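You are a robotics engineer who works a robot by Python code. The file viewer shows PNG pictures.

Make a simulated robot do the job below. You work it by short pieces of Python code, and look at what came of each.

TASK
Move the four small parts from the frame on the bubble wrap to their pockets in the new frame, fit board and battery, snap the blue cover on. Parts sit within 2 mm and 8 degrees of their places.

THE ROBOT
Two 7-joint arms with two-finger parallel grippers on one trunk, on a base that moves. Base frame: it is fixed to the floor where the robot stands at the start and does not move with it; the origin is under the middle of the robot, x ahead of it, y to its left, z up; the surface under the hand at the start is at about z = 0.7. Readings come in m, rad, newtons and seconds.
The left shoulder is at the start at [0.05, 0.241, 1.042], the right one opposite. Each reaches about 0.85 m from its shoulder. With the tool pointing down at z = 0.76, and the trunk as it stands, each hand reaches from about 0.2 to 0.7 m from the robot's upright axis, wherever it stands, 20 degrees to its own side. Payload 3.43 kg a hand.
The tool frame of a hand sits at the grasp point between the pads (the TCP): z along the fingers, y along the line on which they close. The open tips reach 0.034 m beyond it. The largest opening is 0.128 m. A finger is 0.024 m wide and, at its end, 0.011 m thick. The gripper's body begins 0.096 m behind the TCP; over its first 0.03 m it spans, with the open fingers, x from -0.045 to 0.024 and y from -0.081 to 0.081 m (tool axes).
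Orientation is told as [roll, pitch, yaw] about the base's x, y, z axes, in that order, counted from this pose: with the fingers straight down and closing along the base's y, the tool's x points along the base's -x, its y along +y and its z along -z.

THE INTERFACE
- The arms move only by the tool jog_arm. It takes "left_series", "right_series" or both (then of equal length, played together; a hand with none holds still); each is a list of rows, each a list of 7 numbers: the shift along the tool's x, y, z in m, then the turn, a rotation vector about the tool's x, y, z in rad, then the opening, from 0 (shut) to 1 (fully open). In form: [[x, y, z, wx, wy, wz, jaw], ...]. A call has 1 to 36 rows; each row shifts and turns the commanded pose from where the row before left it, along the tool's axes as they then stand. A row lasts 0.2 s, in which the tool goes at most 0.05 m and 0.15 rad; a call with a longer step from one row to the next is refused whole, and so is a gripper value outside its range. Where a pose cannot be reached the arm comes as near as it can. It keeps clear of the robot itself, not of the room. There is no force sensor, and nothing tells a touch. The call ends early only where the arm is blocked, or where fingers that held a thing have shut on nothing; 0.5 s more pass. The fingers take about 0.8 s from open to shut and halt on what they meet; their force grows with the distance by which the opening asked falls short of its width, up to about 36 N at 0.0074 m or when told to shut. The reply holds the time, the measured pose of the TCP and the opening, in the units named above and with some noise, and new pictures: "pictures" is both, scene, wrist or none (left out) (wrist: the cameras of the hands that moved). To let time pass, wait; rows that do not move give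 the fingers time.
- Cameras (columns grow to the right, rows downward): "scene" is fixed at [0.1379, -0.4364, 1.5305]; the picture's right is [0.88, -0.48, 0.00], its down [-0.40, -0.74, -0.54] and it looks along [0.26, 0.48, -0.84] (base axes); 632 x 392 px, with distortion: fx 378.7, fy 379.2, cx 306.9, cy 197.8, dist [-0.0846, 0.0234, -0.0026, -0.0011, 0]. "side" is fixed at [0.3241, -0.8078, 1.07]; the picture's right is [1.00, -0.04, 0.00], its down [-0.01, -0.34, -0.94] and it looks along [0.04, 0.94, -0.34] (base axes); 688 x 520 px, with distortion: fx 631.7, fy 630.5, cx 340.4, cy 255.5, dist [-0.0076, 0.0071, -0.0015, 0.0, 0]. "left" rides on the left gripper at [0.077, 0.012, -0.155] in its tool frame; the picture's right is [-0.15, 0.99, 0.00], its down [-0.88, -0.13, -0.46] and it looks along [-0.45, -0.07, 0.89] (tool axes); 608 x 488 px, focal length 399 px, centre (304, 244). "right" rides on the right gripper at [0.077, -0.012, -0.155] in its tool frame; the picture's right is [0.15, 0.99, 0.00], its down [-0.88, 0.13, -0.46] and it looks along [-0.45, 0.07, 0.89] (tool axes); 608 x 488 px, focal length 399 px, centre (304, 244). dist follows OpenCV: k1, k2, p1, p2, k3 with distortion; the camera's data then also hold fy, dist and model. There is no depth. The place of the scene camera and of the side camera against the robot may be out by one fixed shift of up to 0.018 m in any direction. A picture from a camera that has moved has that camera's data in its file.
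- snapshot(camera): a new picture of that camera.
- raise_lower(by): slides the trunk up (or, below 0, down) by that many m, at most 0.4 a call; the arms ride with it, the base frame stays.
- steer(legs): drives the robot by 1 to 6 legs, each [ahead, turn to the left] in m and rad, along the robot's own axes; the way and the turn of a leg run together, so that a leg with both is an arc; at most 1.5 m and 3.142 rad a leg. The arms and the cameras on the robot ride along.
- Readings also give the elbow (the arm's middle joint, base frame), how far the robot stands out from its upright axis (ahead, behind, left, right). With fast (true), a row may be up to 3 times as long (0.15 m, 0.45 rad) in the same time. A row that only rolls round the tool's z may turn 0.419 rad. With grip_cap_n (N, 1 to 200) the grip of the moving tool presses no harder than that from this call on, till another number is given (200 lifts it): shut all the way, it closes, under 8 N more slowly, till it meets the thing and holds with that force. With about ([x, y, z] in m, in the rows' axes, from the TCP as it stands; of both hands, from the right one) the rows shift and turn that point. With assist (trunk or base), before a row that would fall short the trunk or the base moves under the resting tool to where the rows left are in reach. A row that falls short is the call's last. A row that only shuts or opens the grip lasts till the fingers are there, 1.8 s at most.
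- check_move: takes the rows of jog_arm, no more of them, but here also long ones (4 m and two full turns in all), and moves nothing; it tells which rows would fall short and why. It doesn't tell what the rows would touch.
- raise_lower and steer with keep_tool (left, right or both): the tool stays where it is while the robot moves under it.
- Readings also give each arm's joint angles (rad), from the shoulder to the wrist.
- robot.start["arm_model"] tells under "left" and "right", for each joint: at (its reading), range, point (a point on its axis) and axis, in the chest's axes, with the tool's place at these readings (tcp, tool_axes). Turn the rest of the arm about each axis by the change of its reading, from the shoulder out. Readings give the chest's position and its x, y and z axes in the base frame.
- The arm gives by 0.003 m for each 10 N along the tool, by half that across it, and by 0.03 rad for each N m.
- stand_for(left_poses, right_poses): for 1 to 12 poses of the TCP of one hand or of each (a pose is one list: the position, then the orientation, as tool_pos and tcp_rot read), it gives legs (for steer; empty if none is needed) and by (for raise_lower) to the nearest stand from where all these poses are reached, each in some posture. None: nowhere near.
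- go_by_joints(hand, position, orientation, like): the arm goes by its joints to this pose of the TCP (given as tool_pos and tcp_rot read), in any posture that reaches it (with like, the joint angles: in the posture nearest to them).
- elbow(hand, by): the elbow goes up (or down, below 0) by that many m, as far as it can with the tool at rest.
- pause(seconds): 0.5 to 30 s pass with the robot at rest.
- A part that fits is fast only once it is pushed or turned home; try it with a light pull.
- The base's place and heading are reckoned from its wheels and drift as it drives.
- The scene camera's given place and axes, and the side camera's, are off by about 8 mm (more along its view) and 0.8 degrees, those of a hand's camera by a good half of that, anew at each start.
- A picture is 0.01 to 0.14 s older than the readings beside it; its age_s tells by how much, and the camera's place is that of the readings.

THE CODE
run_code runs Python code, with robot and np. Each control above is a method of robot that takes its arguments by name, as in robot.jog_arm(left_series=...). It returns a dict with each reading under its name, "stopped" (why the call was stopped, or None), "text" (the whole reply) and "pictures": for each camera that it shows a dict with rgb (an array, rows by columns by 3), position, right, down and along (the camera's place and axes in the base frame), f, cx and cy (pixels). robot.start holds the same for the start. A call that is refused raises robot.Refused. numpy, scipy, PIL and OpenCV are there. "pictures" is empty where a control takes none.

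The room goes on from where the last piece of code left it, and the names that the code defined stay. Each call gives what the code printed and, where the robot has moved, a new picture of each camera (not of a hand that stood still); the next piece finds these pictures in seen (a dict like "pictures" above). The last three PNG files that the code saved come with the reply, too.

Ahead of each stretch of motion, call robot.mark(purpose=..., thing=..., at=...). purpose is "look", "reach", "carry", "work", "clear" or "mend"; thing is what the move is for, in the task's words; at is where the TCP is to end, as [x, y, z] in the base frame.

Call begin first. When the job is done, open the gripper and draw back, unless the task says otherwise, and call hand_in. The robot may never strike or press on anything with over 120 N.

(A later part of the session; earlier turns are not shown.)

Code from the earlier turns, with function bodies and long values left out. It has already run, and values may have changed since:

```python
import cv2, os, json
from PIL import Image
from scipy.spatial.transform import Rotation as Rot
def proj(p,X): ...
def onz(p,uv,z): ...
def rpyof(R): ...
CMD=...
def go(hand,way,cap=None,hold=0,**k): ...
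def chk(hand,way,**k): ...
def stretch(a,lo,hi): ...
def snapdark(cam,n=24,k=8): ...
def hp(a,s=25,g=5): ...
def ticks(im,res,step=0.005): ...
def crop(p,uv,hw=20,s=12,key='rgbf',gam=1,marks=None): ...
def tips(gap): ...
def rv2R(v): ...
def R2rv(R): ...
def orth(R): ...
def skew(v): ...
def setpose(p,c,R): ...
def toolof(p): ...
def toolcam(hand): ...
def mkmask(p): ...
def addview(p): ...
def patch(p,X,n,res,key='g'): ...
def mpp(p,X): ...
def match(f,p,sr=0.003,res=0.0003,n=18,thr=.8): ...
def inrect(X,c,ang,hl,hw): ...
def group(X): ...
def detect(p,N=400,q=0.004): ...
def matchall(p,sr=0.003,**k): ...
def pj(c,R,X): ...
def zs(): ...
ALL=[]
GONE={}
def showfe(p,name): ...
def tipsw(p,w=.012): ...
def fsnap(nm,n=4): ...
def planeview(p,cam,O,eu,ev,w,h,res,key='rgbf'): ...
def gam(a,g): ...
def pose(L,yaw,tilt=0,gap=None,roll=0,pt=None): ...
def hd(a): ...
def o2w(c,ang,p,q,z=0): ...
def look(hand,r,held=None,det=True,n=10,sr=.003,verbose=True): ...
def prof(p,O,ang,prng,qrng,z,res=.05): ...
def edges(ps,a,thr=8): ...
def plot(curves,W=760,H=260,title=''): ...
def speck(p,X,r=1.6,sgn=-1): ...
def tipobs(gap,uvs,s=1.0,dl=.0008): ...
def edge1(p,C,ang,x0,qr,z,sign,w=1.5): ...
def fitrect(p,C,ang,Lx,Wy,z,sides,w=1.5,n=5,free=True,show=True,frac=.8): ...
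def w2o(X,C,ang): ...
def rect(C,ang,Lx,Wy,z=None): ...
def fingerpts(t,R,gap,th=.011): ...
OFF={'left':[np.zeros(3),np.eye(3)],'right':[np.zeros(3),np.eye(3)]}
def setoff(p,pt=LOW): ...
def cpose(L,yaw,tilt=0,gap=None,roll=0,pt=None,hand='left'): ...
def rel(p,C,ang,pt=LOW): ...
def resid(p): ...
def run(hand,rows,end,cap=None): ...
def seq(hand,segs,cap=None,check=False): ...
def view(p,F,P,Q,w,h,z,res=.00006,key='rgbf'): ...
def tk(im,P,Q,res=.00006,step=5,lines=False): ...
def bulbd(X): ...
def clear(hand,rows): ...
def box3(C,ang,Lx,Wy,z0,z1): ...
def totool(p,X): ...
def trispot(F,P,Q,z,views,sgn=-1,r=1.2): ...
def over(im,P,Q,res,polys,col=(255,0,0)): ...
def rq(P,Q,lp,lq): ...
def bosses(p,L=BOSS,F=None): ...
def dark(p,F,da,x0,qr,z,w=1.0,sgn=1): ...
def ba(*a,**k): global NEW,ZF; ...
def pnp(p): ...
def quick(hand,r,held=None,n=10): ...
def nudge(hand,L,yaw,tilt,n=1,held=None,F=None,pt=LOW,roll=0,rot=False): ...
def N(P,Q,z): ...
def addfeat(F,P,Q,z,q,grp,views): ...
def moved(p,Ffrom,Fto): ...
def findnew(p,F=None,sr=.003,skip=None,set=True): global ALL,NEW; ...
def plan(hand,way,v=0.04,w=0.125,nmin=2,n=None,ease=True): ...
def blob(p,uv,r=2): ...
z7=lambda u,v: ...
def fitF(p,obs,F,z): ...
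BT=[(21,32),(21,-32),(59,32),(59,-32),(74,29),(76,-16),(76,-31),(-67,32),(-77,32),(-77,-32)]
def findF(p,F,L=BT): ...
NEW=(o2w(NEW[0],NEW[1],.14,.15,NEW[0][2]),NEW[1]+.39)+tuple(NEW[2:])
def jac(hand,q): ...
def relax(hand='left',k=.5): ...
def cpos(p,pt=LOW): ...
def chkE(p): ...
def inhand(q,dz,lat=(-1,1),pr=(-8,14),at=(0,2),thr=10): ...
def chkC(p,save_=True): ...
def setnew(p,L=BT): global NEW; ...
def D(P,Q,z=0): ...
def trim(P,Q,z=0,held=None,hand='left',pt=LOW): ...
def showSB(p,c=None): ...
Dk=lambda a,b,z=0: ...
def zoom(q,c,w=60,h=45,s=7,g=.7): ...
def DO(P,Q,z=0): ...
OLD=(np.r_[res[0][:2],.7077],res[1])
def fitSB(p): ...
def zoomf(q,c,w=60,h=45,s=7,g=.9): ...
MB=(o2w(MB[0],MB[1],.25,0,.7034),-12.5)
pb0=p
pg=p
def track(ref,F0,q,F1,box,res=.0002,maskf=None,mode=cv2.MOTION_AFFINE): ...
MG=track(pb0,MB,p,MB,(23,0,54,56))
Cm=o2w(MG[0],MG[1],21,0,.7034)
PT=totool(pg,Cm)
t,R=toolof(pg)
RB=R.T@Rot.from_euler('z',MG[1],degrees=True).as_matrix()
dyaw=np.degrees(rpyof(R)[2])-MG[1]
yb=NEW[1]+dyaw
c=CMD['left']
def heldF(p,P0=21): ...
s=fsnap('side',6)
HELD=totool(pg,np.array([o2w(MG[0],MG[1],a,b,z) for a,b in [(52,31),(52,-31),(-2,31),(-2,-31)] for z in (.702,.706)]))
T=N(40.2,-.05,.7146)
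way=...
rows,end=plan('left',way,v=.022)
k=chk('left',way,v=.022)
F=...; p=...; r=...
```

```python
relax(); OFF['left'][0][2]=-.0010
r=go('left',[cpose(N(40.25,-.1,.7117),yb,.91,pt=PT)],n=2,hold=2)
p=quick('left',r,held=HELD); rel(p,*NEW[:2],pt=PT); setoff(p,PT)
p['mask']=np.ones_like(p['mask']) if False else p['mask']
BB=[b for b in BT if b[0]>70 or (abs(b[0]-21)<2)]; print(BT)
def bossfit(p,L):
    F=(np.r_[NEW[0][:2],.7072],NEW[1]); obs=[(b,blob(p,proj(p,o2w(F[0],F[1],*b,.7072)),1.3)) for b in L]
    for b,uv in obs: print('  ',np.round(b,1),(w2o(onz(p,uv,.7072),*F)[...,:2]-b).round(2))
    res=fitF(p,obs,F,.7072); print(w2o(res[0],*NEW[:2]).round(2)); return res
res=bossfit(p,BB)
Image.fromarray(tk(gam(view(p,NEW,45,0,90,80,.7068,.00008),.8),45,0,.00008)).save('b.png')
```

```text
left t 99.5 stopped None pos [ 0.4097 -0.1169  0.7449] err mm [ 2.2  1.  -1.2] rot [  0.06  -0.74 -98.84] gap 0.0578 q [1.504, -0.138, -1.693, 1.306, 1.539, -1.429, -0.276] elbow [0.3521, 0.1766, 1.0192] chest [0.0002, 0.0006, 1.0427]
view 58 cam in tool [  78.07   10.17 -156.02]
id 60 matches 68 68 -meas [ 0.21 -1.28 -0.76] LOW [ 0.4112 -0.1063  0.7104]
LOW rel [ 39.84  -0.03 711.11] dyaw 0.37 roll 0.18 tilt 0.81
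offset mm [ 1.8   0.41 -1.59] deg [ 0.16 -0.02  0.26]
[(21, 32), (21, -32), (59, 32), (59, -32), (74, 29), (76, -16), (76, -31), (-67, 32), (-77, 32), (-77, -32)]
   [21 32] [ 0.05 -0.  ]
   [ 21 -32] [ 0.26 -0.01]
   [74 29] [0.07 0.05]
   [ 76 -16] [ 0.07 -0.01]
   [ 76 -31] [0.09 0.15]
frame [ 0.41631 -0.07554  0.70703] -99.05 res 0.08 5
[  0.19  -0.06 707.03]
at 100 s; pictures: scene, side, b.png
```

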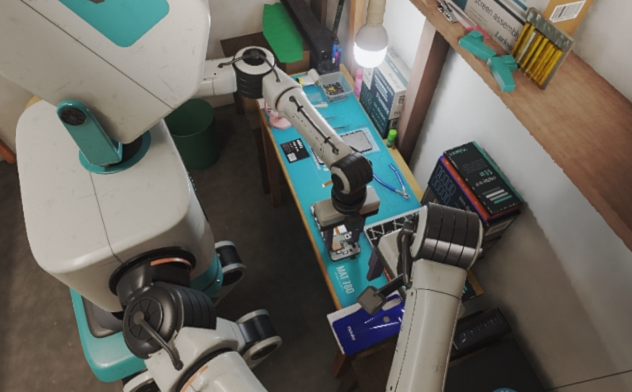

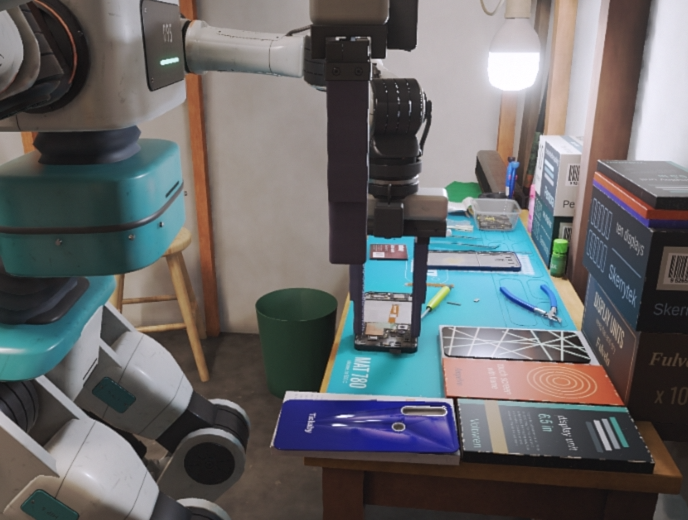

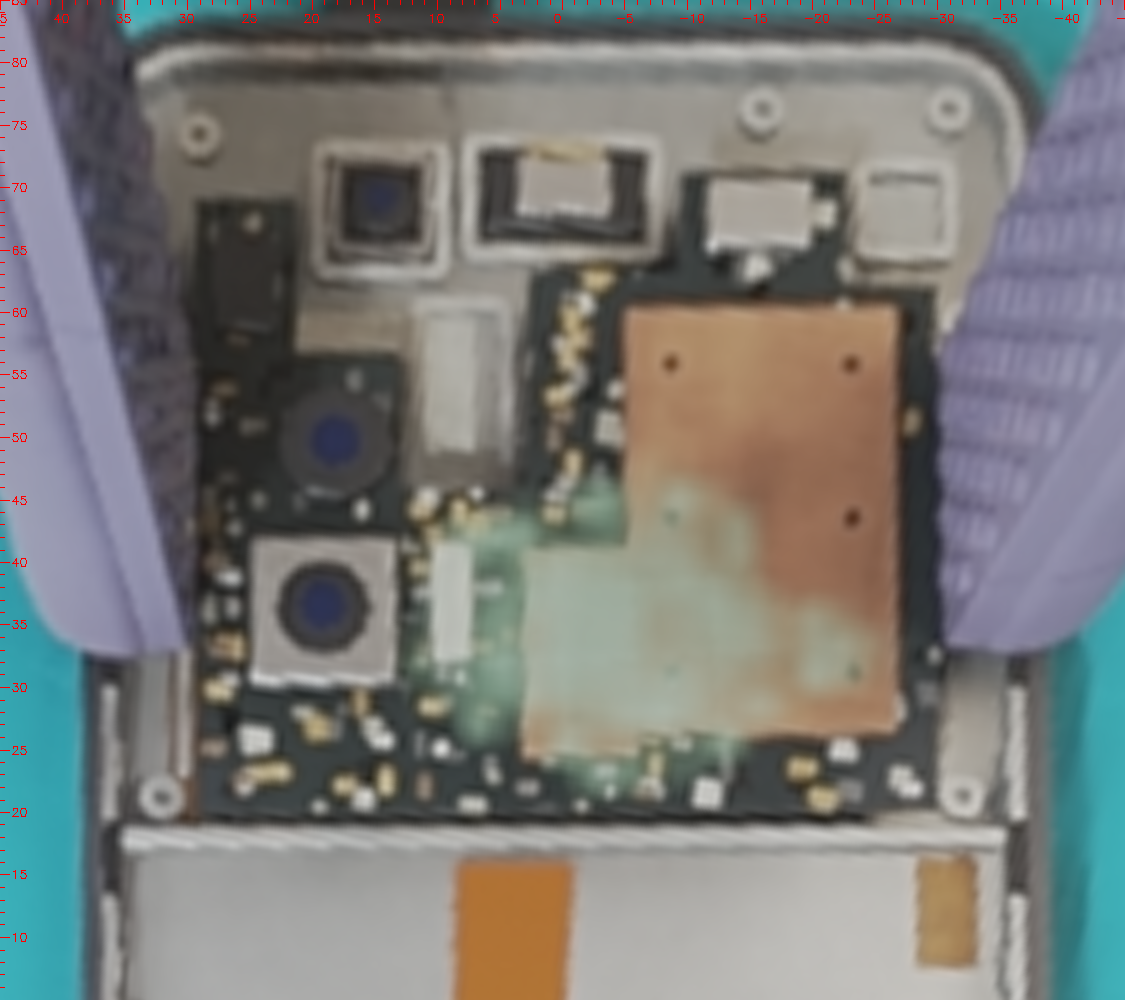

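```python
p=trim(.4,.1,0,held=HELD,pt=PT); res=bossfit(p,BB)
```

```text
left t 100.2 stopped None pos [ 0.4082 -0.1174  0.7452] err mm [ 0.6  0.9 -0.9] rot [  0.23  -0.97 -98.84] gap 0.0578 q [1.506, -0.138, -1.693, 1.307, 1.538, -1.428, -0.272] elbow [0.3521, 0.1766, 1.0192] chest [0.0003, 0.0005, 1.0427]
view 59 cam in tool [  76.78   12.06 -154.48]
id 61 matches 69 70 -meas [ 0.29 -0.96 -0.25] LOW [ 0.4106 -0.1074  0.7104]
LOW rel [ 41.04  -0.47 711.15] dyaw 0.31 roll 0.30 tilt 1.09
offset mm [ 1.14 -0.3  -1.55] deg [-0.13 -0.09  0.19]
   [21 32] [0.31 0.03]
   [ 21 -32] [0.38 0.07]
   [74 29] [0.26 0.04]
   [ 76 -16] [0.14 0.03]
   [ 76 -31] [0.17 0.25]
frame [ 0.41635 -0.07581  0.7068 ] -99.12 res 0.09 5
[  0.45   0.03 706.8 ]
at 100 s; pictures: scene, side
```

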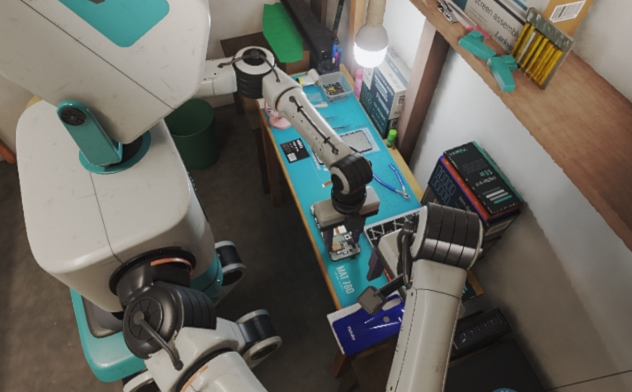

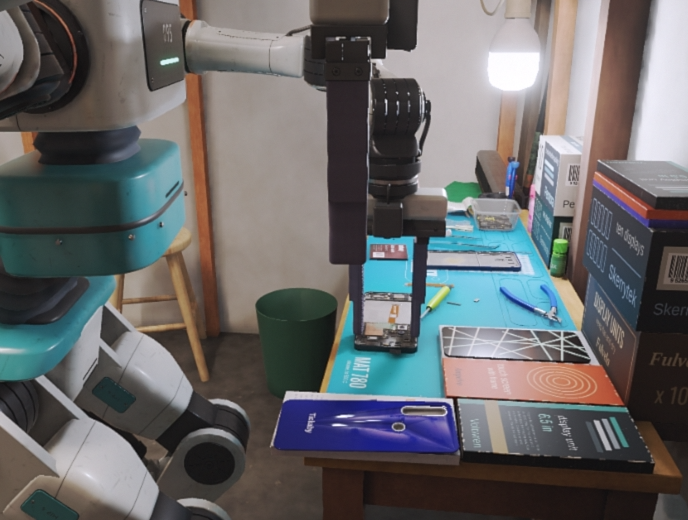

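```python
p=trim(-.15,.35,0,held=HELD,pt=PT); res=bossfit(p,BB)
```

```text
left t 100.9 stopped None pos [ 0.4083 -0.1173  0.7452] err mm [ 0.4  0.9 -0.9] rot [  0.23  -0.97 -98.84] gap 0.0578 q [1.504, -0.138, -1.693, 1.307, 1.539, -1.428, -0.272] elbow [0.3521, 0.1766, 1.0192] chest [0.0003, 0.0005, 1.0427]
view 60 cam in tool [  76.79   12.06 -154.38]
id 62 matches 71 69 -meas [ 0.25 -0.97 -0.27] LOW [ 0.4106 -0.1073  0.7103]
LOW rel [ 41.    -0.46 711.09] dyaw 0.36 roll 0.26 tilt 1.14
offset mm [ 0.79 -0.35 -1.61] deg [-0.18 -0.04  0.25]
   [21 32] [ 0.2  -0.02]
   [ 21 -32] [0.33 0.08]
   [74 29] [ 0.26 -0.02]
   [ 76 -16] [0.2  0.02]
   [ 76 -31] [0.18 0.31]
frame [ 0.41632 -0.07576  0.70684] -99.09 res 0.1 5
[  0.4   -0.01 706.84]
at 101 s; pictures: scene, side
```

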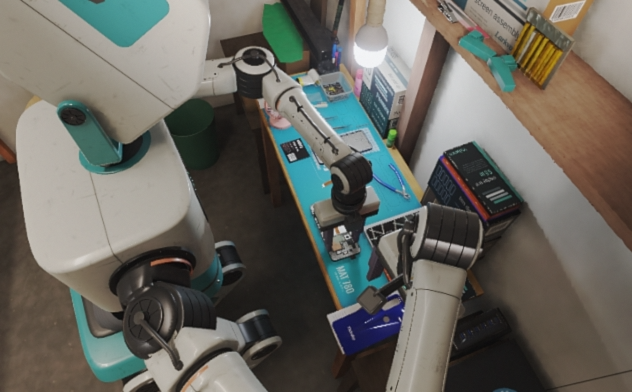

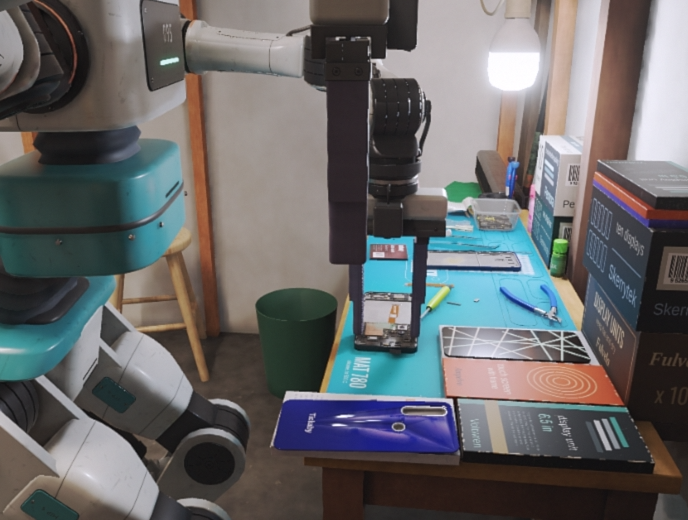

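```python
r=seq('left',[0.065])
p=quick('left',r); setoff(p); res=bossfit(p,BB)
for z in (.7063,.7068):
    F=track(pb0,MB,p,(N(19.9,-.5,z),NEW[1]),(21,0,52,38)); print(w2o(F[0],*NEW[:2]),F[1]-NEW[1])
Image.fromarray(tk(gam(view(p,NEW,45,0,90,80,.7066,.00008),.7),45,0,.00008)).save('b.png')
```

```text
left t 102.2 stopped None pos [ 0.4082 -0.1187  0.7445] err mm [ 0.3 -0.5 -1.6] rot [  0.06  -1.03 -99.18] gap 0.0635 q [1.504, -0.141, -1.691, 1.304, 1.539, -1.428, -0.281] elbow [0.353, 0.179, 1.0178] chest [0.0003, 0.0005, 1.0427]
view 61 cam in tool [  77.17   12.86 -155.4 ]
id 63 matches 72 69 -meas [-0.1  -0.4  -0.09] LOW [ 0.4107 -0.108   0.7102]
offset mm [ 0.9  -1.02 -1.74] deg [-0.29 -0.03 -0.22]
   [21 32] [ 0.37 -0.28]
   [ 21 -32] [ 0.19 -0.15]
   [74 29] [ 0.33 -0.36]
   [ 76 -16] [ 0.16 -0.26]
   [ 76 -31] [ 0.03 -0.24]
frame [ 0.41617 -0.07574  0.70683] -99.28 res 0.05 5
[  0.4   -0.16 706.83]
track cc 0.91 scaleQ 0.9960 scaleP 0.9994 shear 0.0007 shift [0.01 0.59] dang 0.15
[ 19.90746259   0.09346364 706.3       ] 0.1512175418320112
track cc 0.91 scaleQ 0.9934 scaleP 0.9969 shear 0.0005 shift [-0.2   0.62] dang 0.16
[ 19.70354408   0.1214574  706.8       ] 0.15501508786110207
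at 102 s; pictures: scene, left, side, b.png
```

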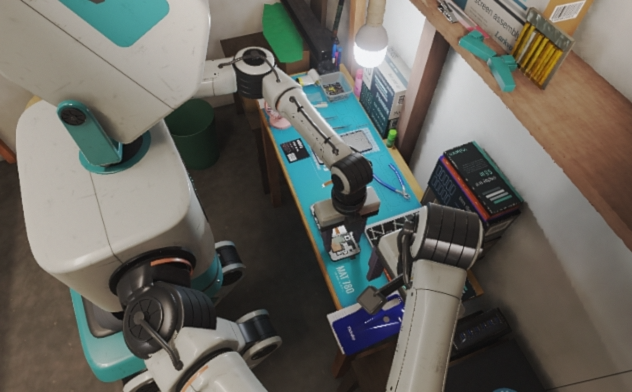

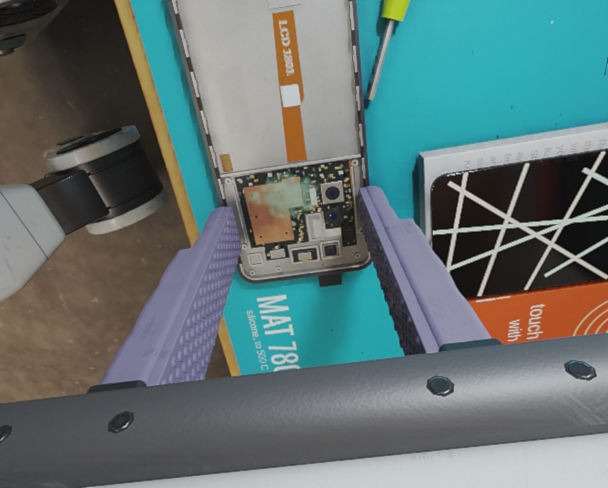

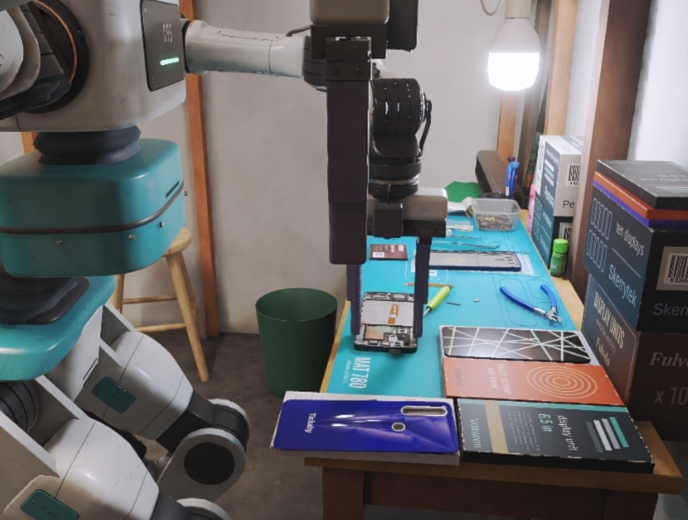

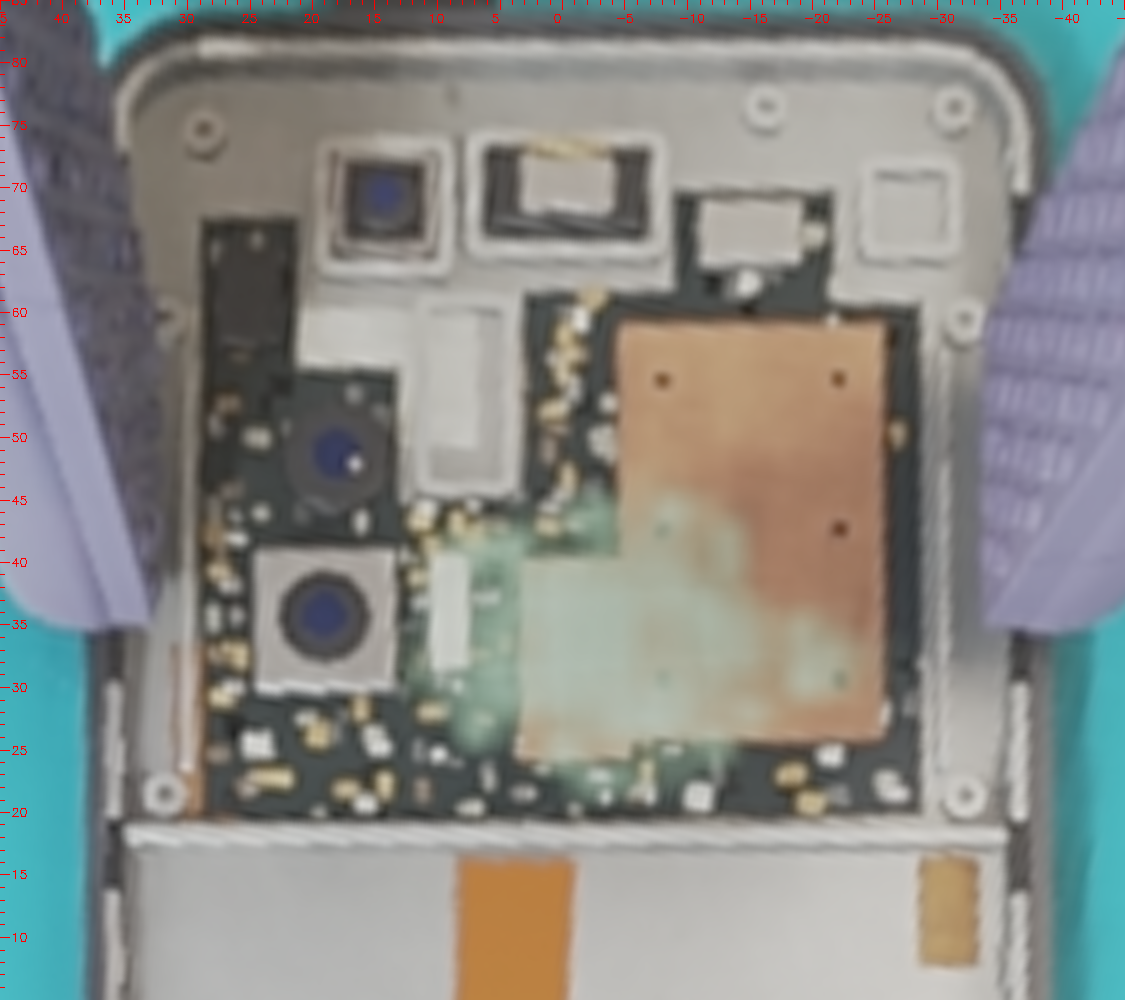

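```python
BA_=(np.array([.449,.194,.7068]),-96.)
for q in ALL:
    uv=proj(q,np.array([o2w(BA_[0],BA_[1],a,b,.7068) for a in(-37,37) for b in (-31,31)]))
    ok=[int(0<u<607 and 0<v<400) for u,v in uv]
    if sum(ok)>=3: print(q['id'],ok,(q['position']-BA_[0]).round(3))
ims=[tk(gam(view(ALL[i],BA_,0,0,80,96,.7068,.00016),.7),0,0,.00016) for i in [3,48,0]]
Image.fromarray(np.hstack(ims)).save('a.png')
ims=[]
for i,F in [(63,NEW),(36,NEW),(3,NEW),(27,NEW)]:
    a=view(ALL[i],F,-24,0,82,96,.7056,.00014); m=a[150:-150,100:-100]; m=m[m>5]; lo,hi=np.percentile(m,[12,99]); ims.append(tk(stretch(a,lo-35,hi+5),-24,0,.00014))
Image.fromarray(np.vstack([np.hstack(ims[i:i+2]) for i in range(0,4,2)])).save('b.png')
a=view(ALL[58],OLD,-24,0,82,110,.7063,.00012); Image.fromarray(tk(stretch(a,120,255),-24,0,.00012)).save('c.png')
```

```text
0 [1, 1, 1, 1] [-0.118  0.132  0.426]
1 [1, 1, 1, 1] [-0.09  -0.279  0.462]
3 [1, 1, 1, 1] [-0.048 -0.025  0.263]
48 [1, 1, 1, 1] [ 0.045 -0.143  0.165]
49 [1, 1, 1, 1] [ 0.046 -0.142  0.162]
50 [1, 1, 1, 1] [ 0.046 -0.142  0.162]
at 102 s; pictures: a.png, b.png, c.png
```

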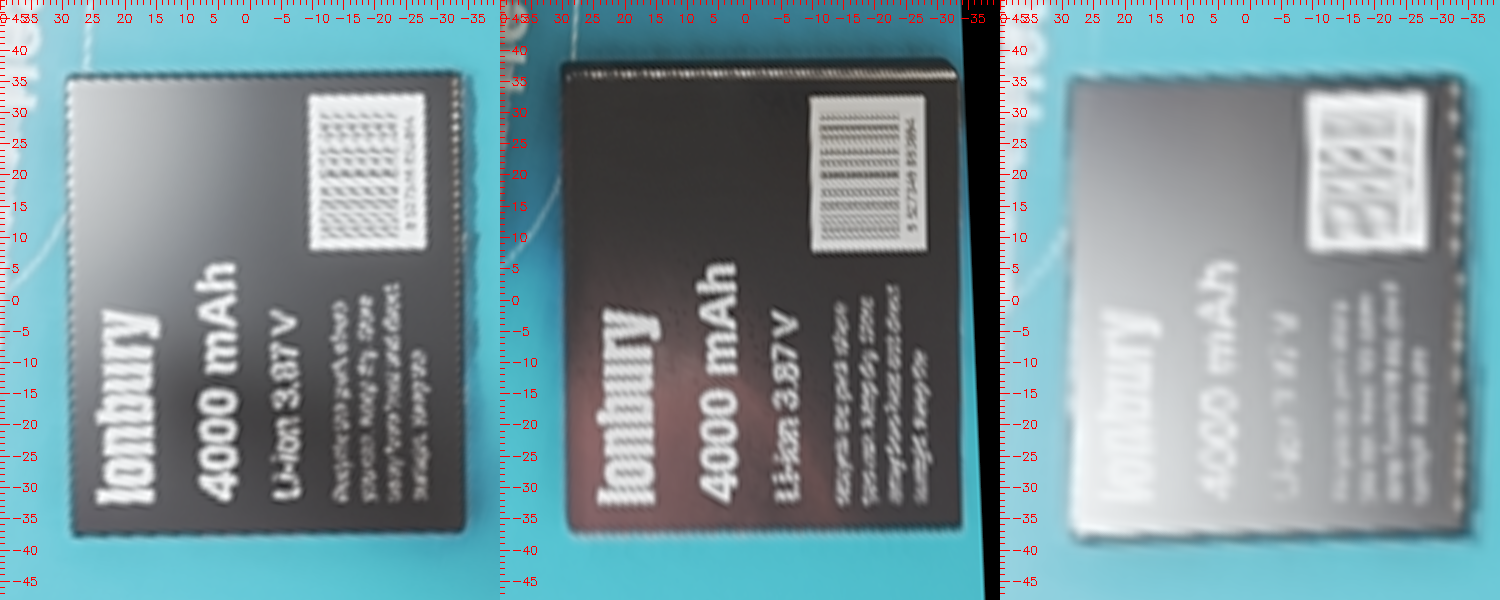

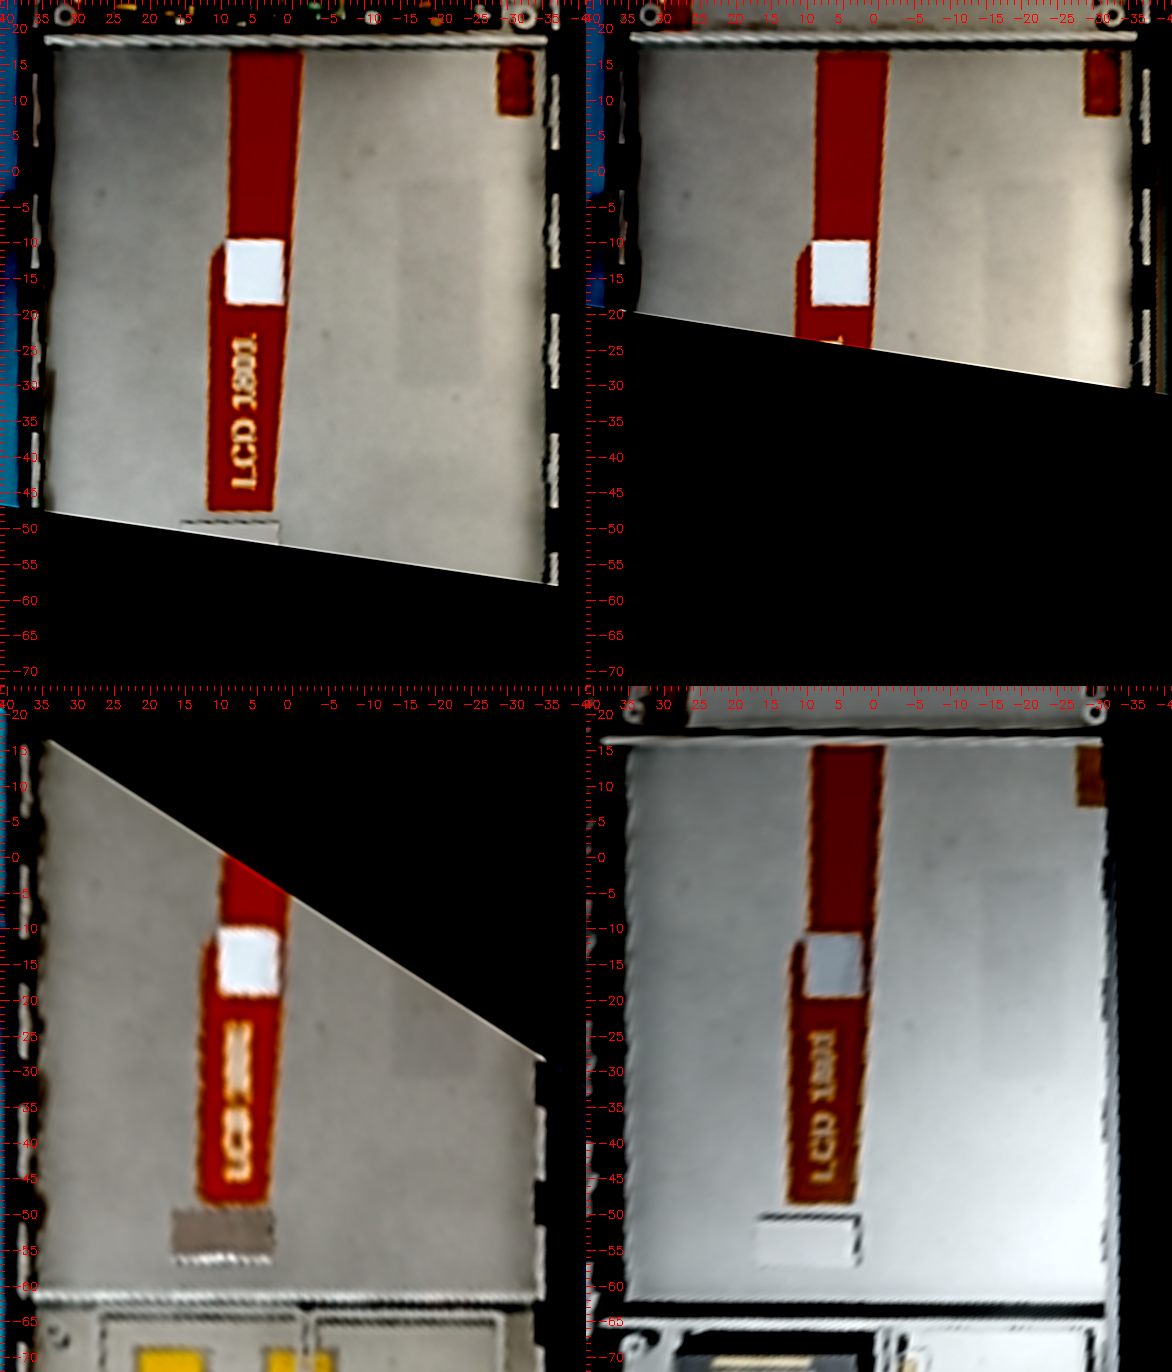

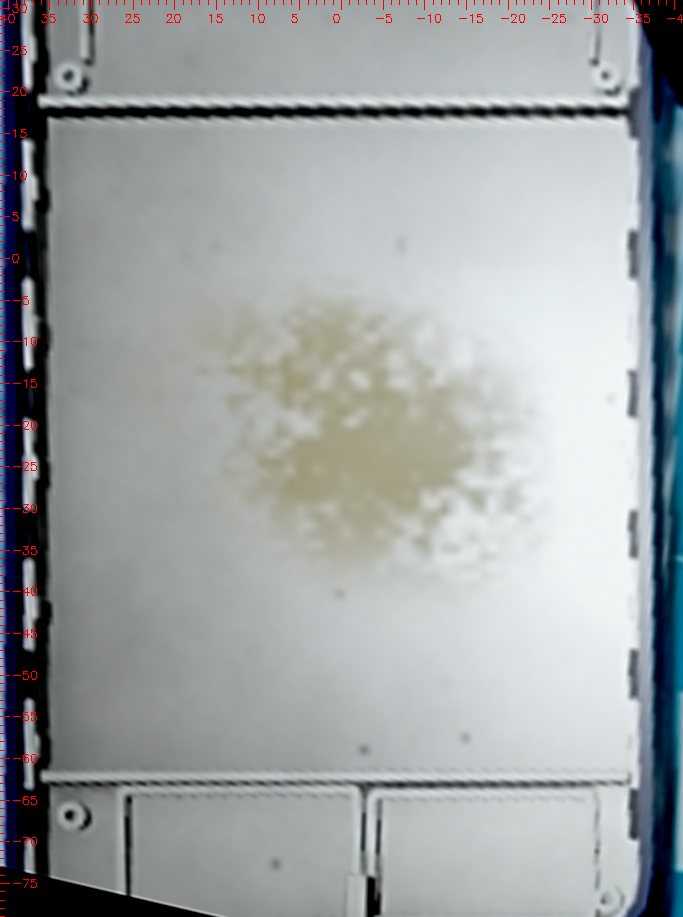

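```python
g=(o2w(BA_[0],BA_[1],-.65,-2.75,.7068),-95.3)
o=fitrect(ALL[3],g[0],g[1],74,63,.7058,{0:1,1:(1,(0,30)),2:1,3:1})
o2=fitrect(ALL[48],g[0],g[1],74,63,.7058,{0:(1,(-25,25),.7030),1:(1,(-30,30),.7040),2:(1,(-25,25),.7063),3:(1,(-30,0),.7063)})
BAT=(np.r_[o[0][:2],.7068],o[1])
for z in (.7062,.7068,.7074): track(ALL[3],(np.r_[BAT[0][:2],z],BAT[1]),ALL[48],(np.r_[BAT[0][:2],z],BAT[1]),(0,0,54,66))
ya=BAT[1]+90; TA=4
TIPC=np.array([0,0,.034])
Tg=np.r_[BAT[0][:2],.7100]
OFF['left']=[np.array([.0008,.0002,0.]),np.eye(3)]
c=CMD['left']
way=[(c[0]+[0,0,.012],None,.068),cpose([.425,.03,.745],-55,3,.08,pt=TIPC),cpose(Tg+[-.002,-.008,.015],ya-3,TA,.086,pt=TIPC),cpose(Tg+[0,0,.003],ya,TA,.086,pt=TIPC),cpose(Tg,ya,TA,.086,pt=TIPC)]
rows,end=plan('left',way,v=.03); clear('left',rows); k=chk('left',way,v=.03)
Image.fromarray(zoomf(fsnap('scene',6),[.46,.27,.76],70,55,7)).save('a.png')
```

```text
rect [0.4467  0.19493 0.7058 ] ang -95.47 L 74.57 W 63.82 res 0.05 20
rect [0.4468  0.19495 0.7058 ] ang -95.48 L 74.01 W 63.31 res 0.04 20
track cc 0.93 scaleQ 1.0022 scaleP 1.0015 shear 0.0024 shift [-0.61 -0.44] dang -0.08
track cc 0.93 scaleQ 1.0010 scaleP 1.0002 shear 0.0025 shift [-0.18 -0.12] dang -0.09
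track cc 0.93 scaleQ 0.9999 scaleP 0.9988 shear 0.0025 shift [0.26 0.2 ] dang -0.09
bulb mm [218, 216, 211, 203, 193, 178, 152, 131, 117, 110, 108, 112, 120, 117, 116, 116, 116, 116, 116, 116] fan 0.014 z [17, 24, 29, 33, 37, 40, 42, 44, 44, 44, 43, 41, 39, 36, 32, 28, 23, 12, 10, 9]
20 every row is in reach
at 102 s; pictures: scene, side, a.png
```

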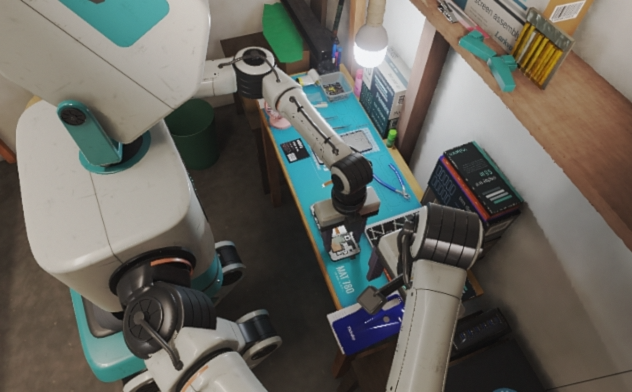

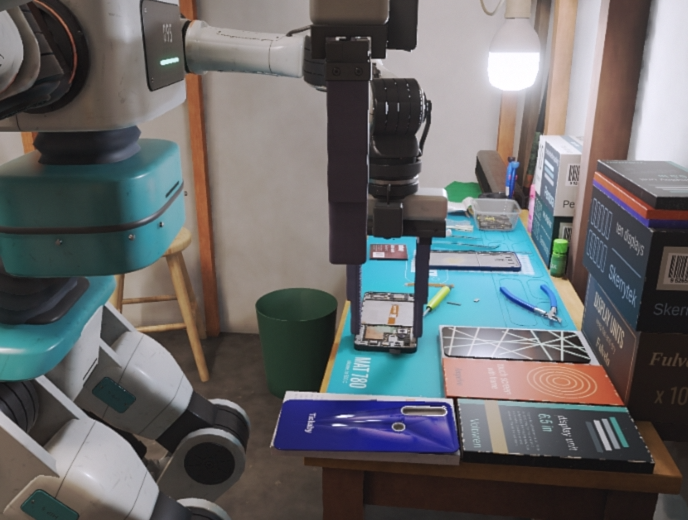

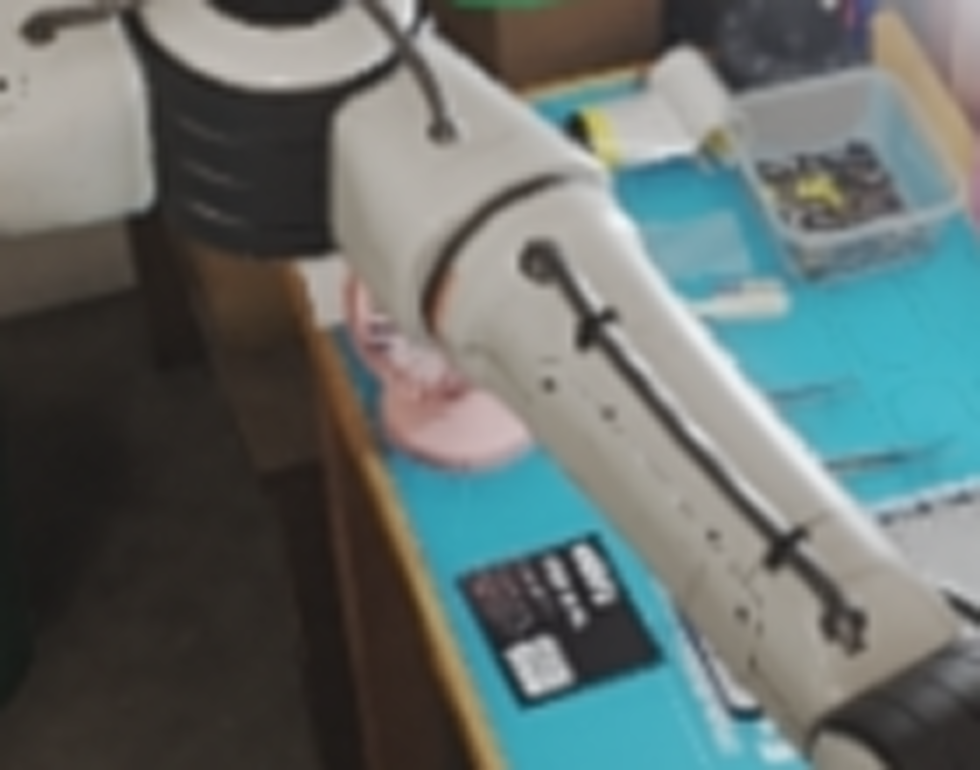

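```python
TA=1.0
Tg=np.r_[BAT[0][:2],.7105]
robot.mark(purpose='reach',thing='battery',at=pose(np.r_[Tg[:2],.7043],ya,TA,pt=TIPC)[0].round(4).tolist())
way=[(c[0]+[0,0,.012],None,.068),cpose([.425,.03,.745],-55,1,.08,pt=TIPC),cpose(Tg+[-.002,-.008,.015],ya-3,TA,.086,pt=TIPC),cpose(Tg+[0,0,.003],ya,TA,.086,pt=TIPC),cpose(Tg,ya,TA,.086,pt=TIPC)]
r=go('left',way,v=.03,w=.14,hold=1,cap=8)
p=look('left',r,verbose=False); rel(p,*BAT,pt=TIPC); setoff(p,TIPC); pa0=p
o=fitrect(p,BAT[0],BAT[1],74,63,.7058,{0:(1,(-28,-14),.7063),1:(1,(-25,25),.7063),2:(1,(14,28),.7063),3:(1,(-30,30),.7035)})
Image.fromarray(tk(gam(view(p,BAT,0,0,100,120,.7068,.00014),.8),0,0,.00014)).save('b.png')
```

```text
left t 106.5 stopped None pos [0.4467 0.1944 0.7441] err mm [ 1.4 -0.4 -0.4] rot [ 0.06 -0.97 -5.44] gap 0.0863 q [1.555, 0.778, -1.747, 1.848, 1.494, -1.384, 0.984] elbow [0.2838, 0.4471, 1.0339] chest [0.0003, 0.0005, 1.0428]
view 62 cam in tool [  77.94   10.86 -155.84]
id 64 matches 26 26 tool [0.4462 0.194  0.7447] -cmd [ 0.85 -0.74  0.23] -meas [ 0.03 -0.    0.39] rpy [ 0.01 -0.95 -5.36] LOW [0.4348 0.1951 0.7105]
LOW rel [  0.92   0.11 710.73] dyaw 90.11 roll 0.01 tilt 0.95
offset mm [ 0.82 -0.73  0.23] deg [0.01 0.04 0.11]
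rect [0.44708 0.19507 0.7058 ] ang -95.30 L 74.49 W 63.83 res 0.06 20
at 107 s; pictures: scene, left, side, b.png
```

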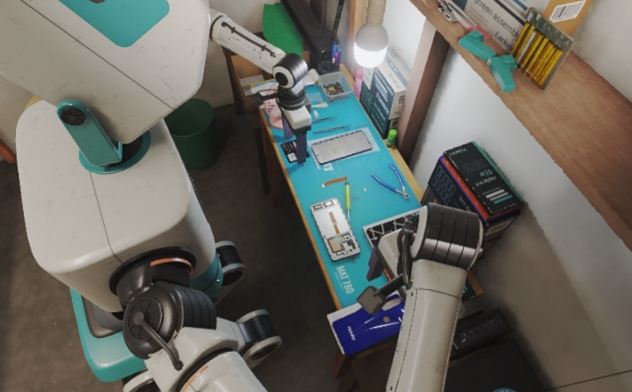

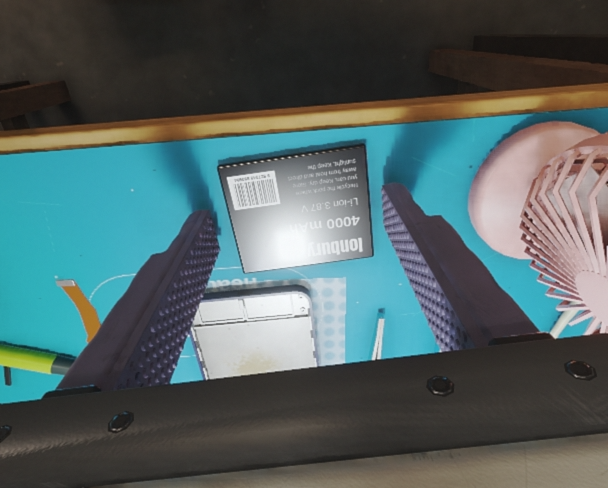

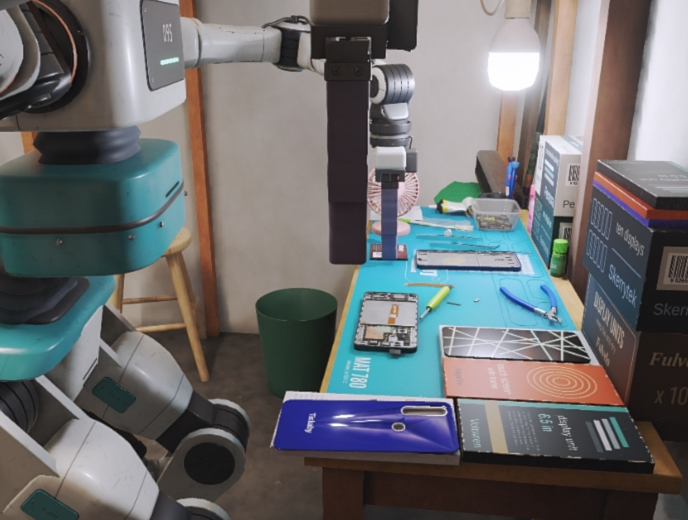

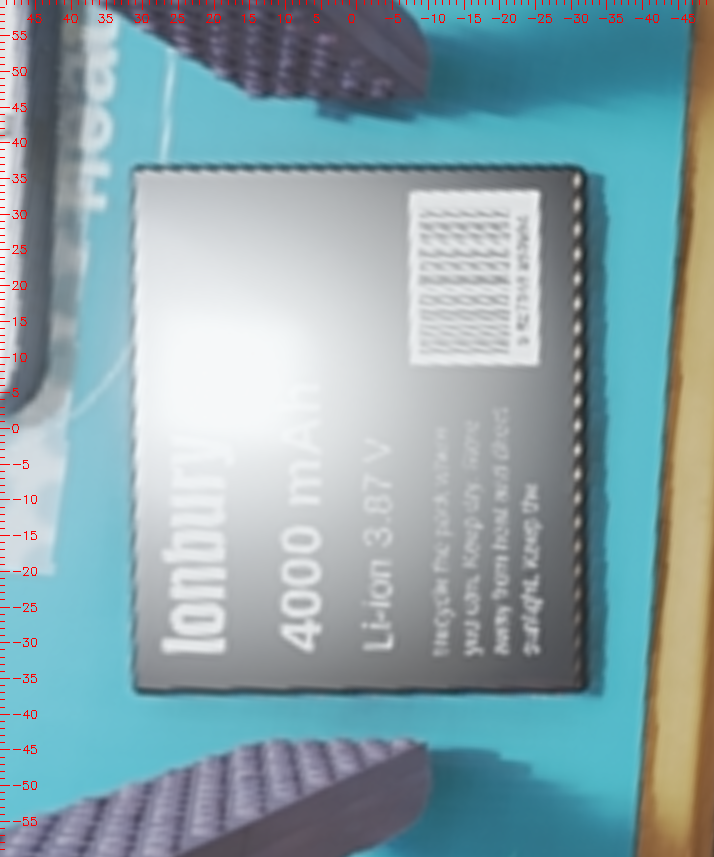

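```python
BAT=(np.r_[.4469,.1950,.7069],-95.35); GONE['bat']=len(ALL)
c=CMD['left']
r=seq('left',[([(c[0]+[0,.0005,-.0063],None,.083)],dict(n=2)),([(None,None,.080)],dict(n=1)),0.0],cap=8)
p=quick('left',r); rel(p,*BAT,pt=TIPC); setoff(p,TIPC); pg=p
BG=track(pa0,BAT,p,BAT,(0,-14,30,66)); rel(p,*BG,pt=TIPC)
Image.fromarray(tk(gam(view(p,BG,0,0,100,120,.7068,.00014),.8),0,0,.00014)).save('b.png')
```

```text
left t 108.1 stopped None pos [0.4469 0.1955 0.7393] err mm [1.6 0.2 1.1] rot [-0.06 -0.97 -5.44] gap 0.0745 q [1.543, 0.782, -1.751, 1.845, 1.484, -1.372, 0.979] elbow [0.2856, 0.4458, 1.0287] chest [0.0003, 0.0005, 1.0428]
view 63 cam in tool [  78.3    11.83 -153.67]
id 65 matches 7 7 -meas [-0.03  0.23  0.33] LOW [0.4349 0.1968 0.7046]
LOW rel [ -0.66  -0.15 704.82] dyaw 89.98 roll -0.15 tilt 0.95
offset mm [0.91 0.45 0.62] deg [-0.15  0.06  0.1 ]
track cc 0.97 scaleQ 1.0027 scaleP 1.0012 shear 0.0024 shift [-0.66  0.08] dang -0.03
LOW rel [ -0.    -0.23 704.82] dyaw 90.01 roll -0.15 tilt 0.95
at 108 s; pictures: scene, left, side, b.png
```

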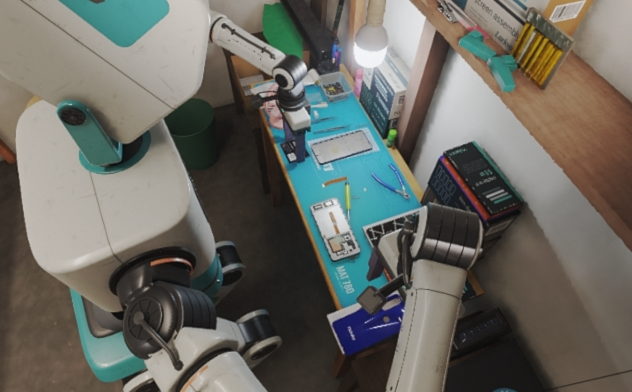

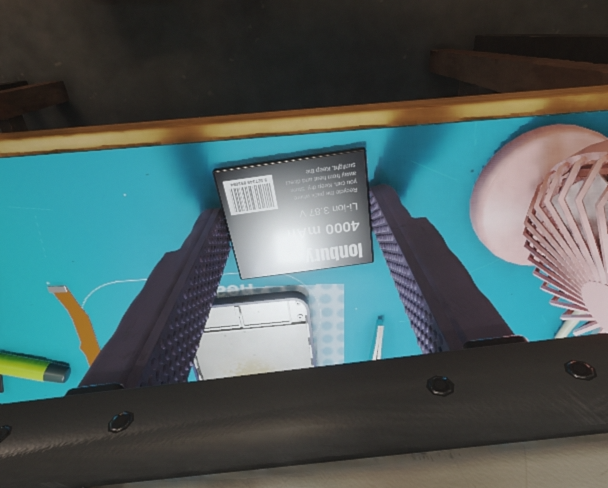

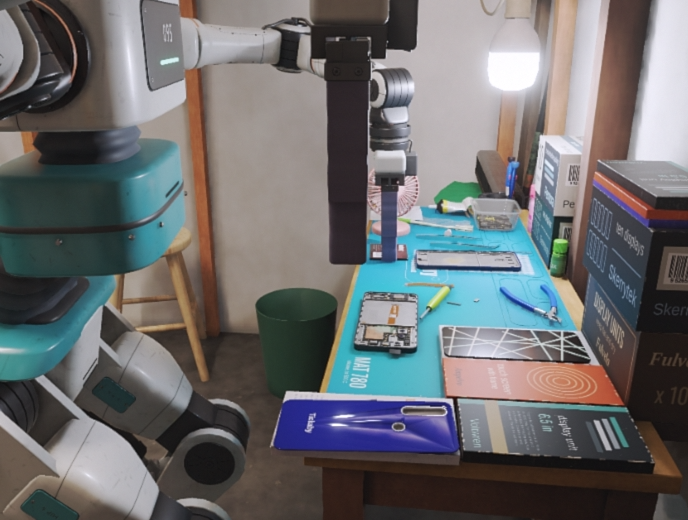

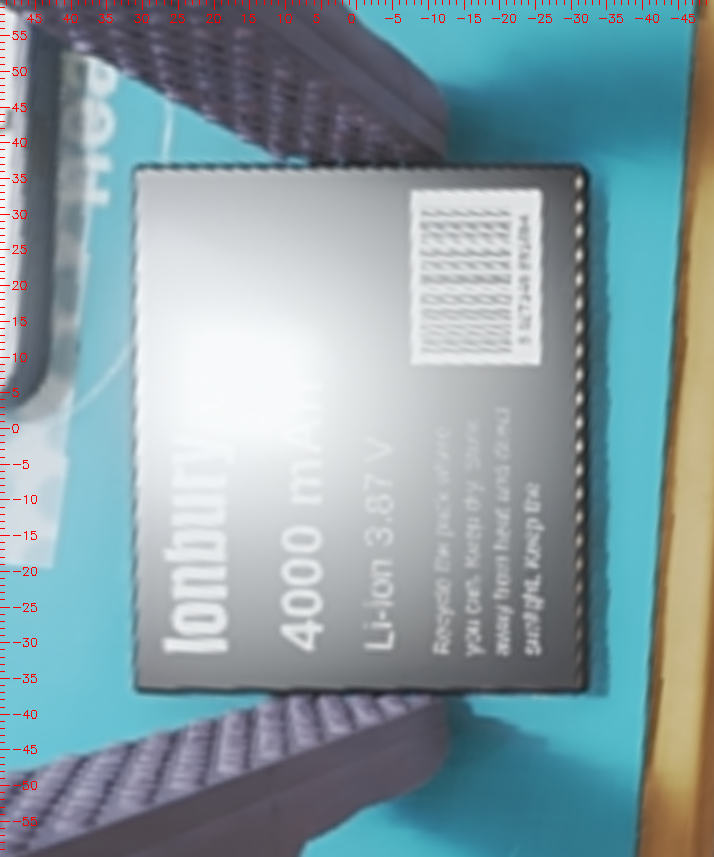

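```python
PT=totool(pg,BG[0]); t,R=toolof(pg); RB=R.T@Rot.from_euler('z',BG[1],degrees=True).as_matrix()
HELD=totool(pg,box3(BG[0],BG[1],79,68,.702,.708))
yb=NEW[1]+90
robot.mark(purpose='carry',thing='battery',at=pose(N(-22.3,0,.7120),yb,.95,pt=PT)[0].round(4).tolist())
OFF['left']=[np.array([.0006,-.0013,-.0003]),np.eye(3)]
T=N(-22.3,0,.7172); c=CMD['left']
way=[(c[0]+[0,-.001,.012],None,None),cpose([.435,.08,.738],-7,.95,pt=PT),cpose(T+[.001,.010,.013],yb,.95,pt=PT),cpose(T+[0,0,.003],yb,.95,pt=PT),cpose(T,yb,.95,pt=PT)]
rows,end=plan('left',way,v=.025); clear('left',rows)
r=go('left',way,v=.025,hold=1)
p=look('left',r,held=HELD,verbose=False); rel(p,*NEW[:2],pt=PT); setoff(p,PT)
F=track(pg,BG,p,heldF(p,0),(0,-14,30,66)); print(w2o(F[0],*NEW[:2]),F[1]-NEW[1])
res=findF(p,(np.r_[NEW[0][:2],.7072],NEW[1])); print(w2o(res[0],*NEW[:2]))
Image.fromarray(tk(gam(view(p,NEW,0,0,100,180,.7068,.00016),.8),0,0,.00016)).save('b.png')
```

```text
bulb mm [102, 101, 100, 100, 106, 116, 128, 144, 155, 168, 179, 190, 193, 193] fan 0.013 z [10, 18, 24, 30, 34, 36, 36, 35, 34, 32, 29, 20, 16, 15]
left t 111.2 stopped None pos [ 0.4202 -0.053   0.7483] err mm [ 1.7 -1.2 -1.1] rot [ 0.   -0.74 -9.45] gap 0.0744 q [1.524, 0.061, -1.696, 1.501, 1.522, -1.433, 1.283] elbow [0.36, 0.2386, 1.0258] chest [0.0003, 0.0005, 1.0433]
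view 64 cam in tool [  77.05   10.96 -156.21]
id 66 matches 39 34 tool [ 0.4203 -0.0531  0.7492] -cmd [ 1.8  -1.36 -0.19] -meas [0.12 0.32 0.41] rpy [-0.11 -0.81 -9.38] LOW [ 0.4089 -0.0513  0.7151]
LOW rel [-22.38   1.11 717.31] dyaw 89.77 roll -0.11 tilt 0.81
offset mm [ 1.72 -1.41 -0.19] deg [-0.08  0.15 -0.22]
held pitch/roll [-0.04 -0.14]
track cc 0.76 scaleQ 1.0076 scaleP 1.0007 shear 0.0017 shift [-0.03  0.04] dang -0.00
[-22.41085647   1.15382438 717.31027673] -0.2415508937391877
frame [ 0.41613 -0.07558  0.70725] -99.22 res 0.07 6
[  0.36697073  -0.16671249 707.24552365]
at 111 s; pictures: scene, left, side, b.png
```

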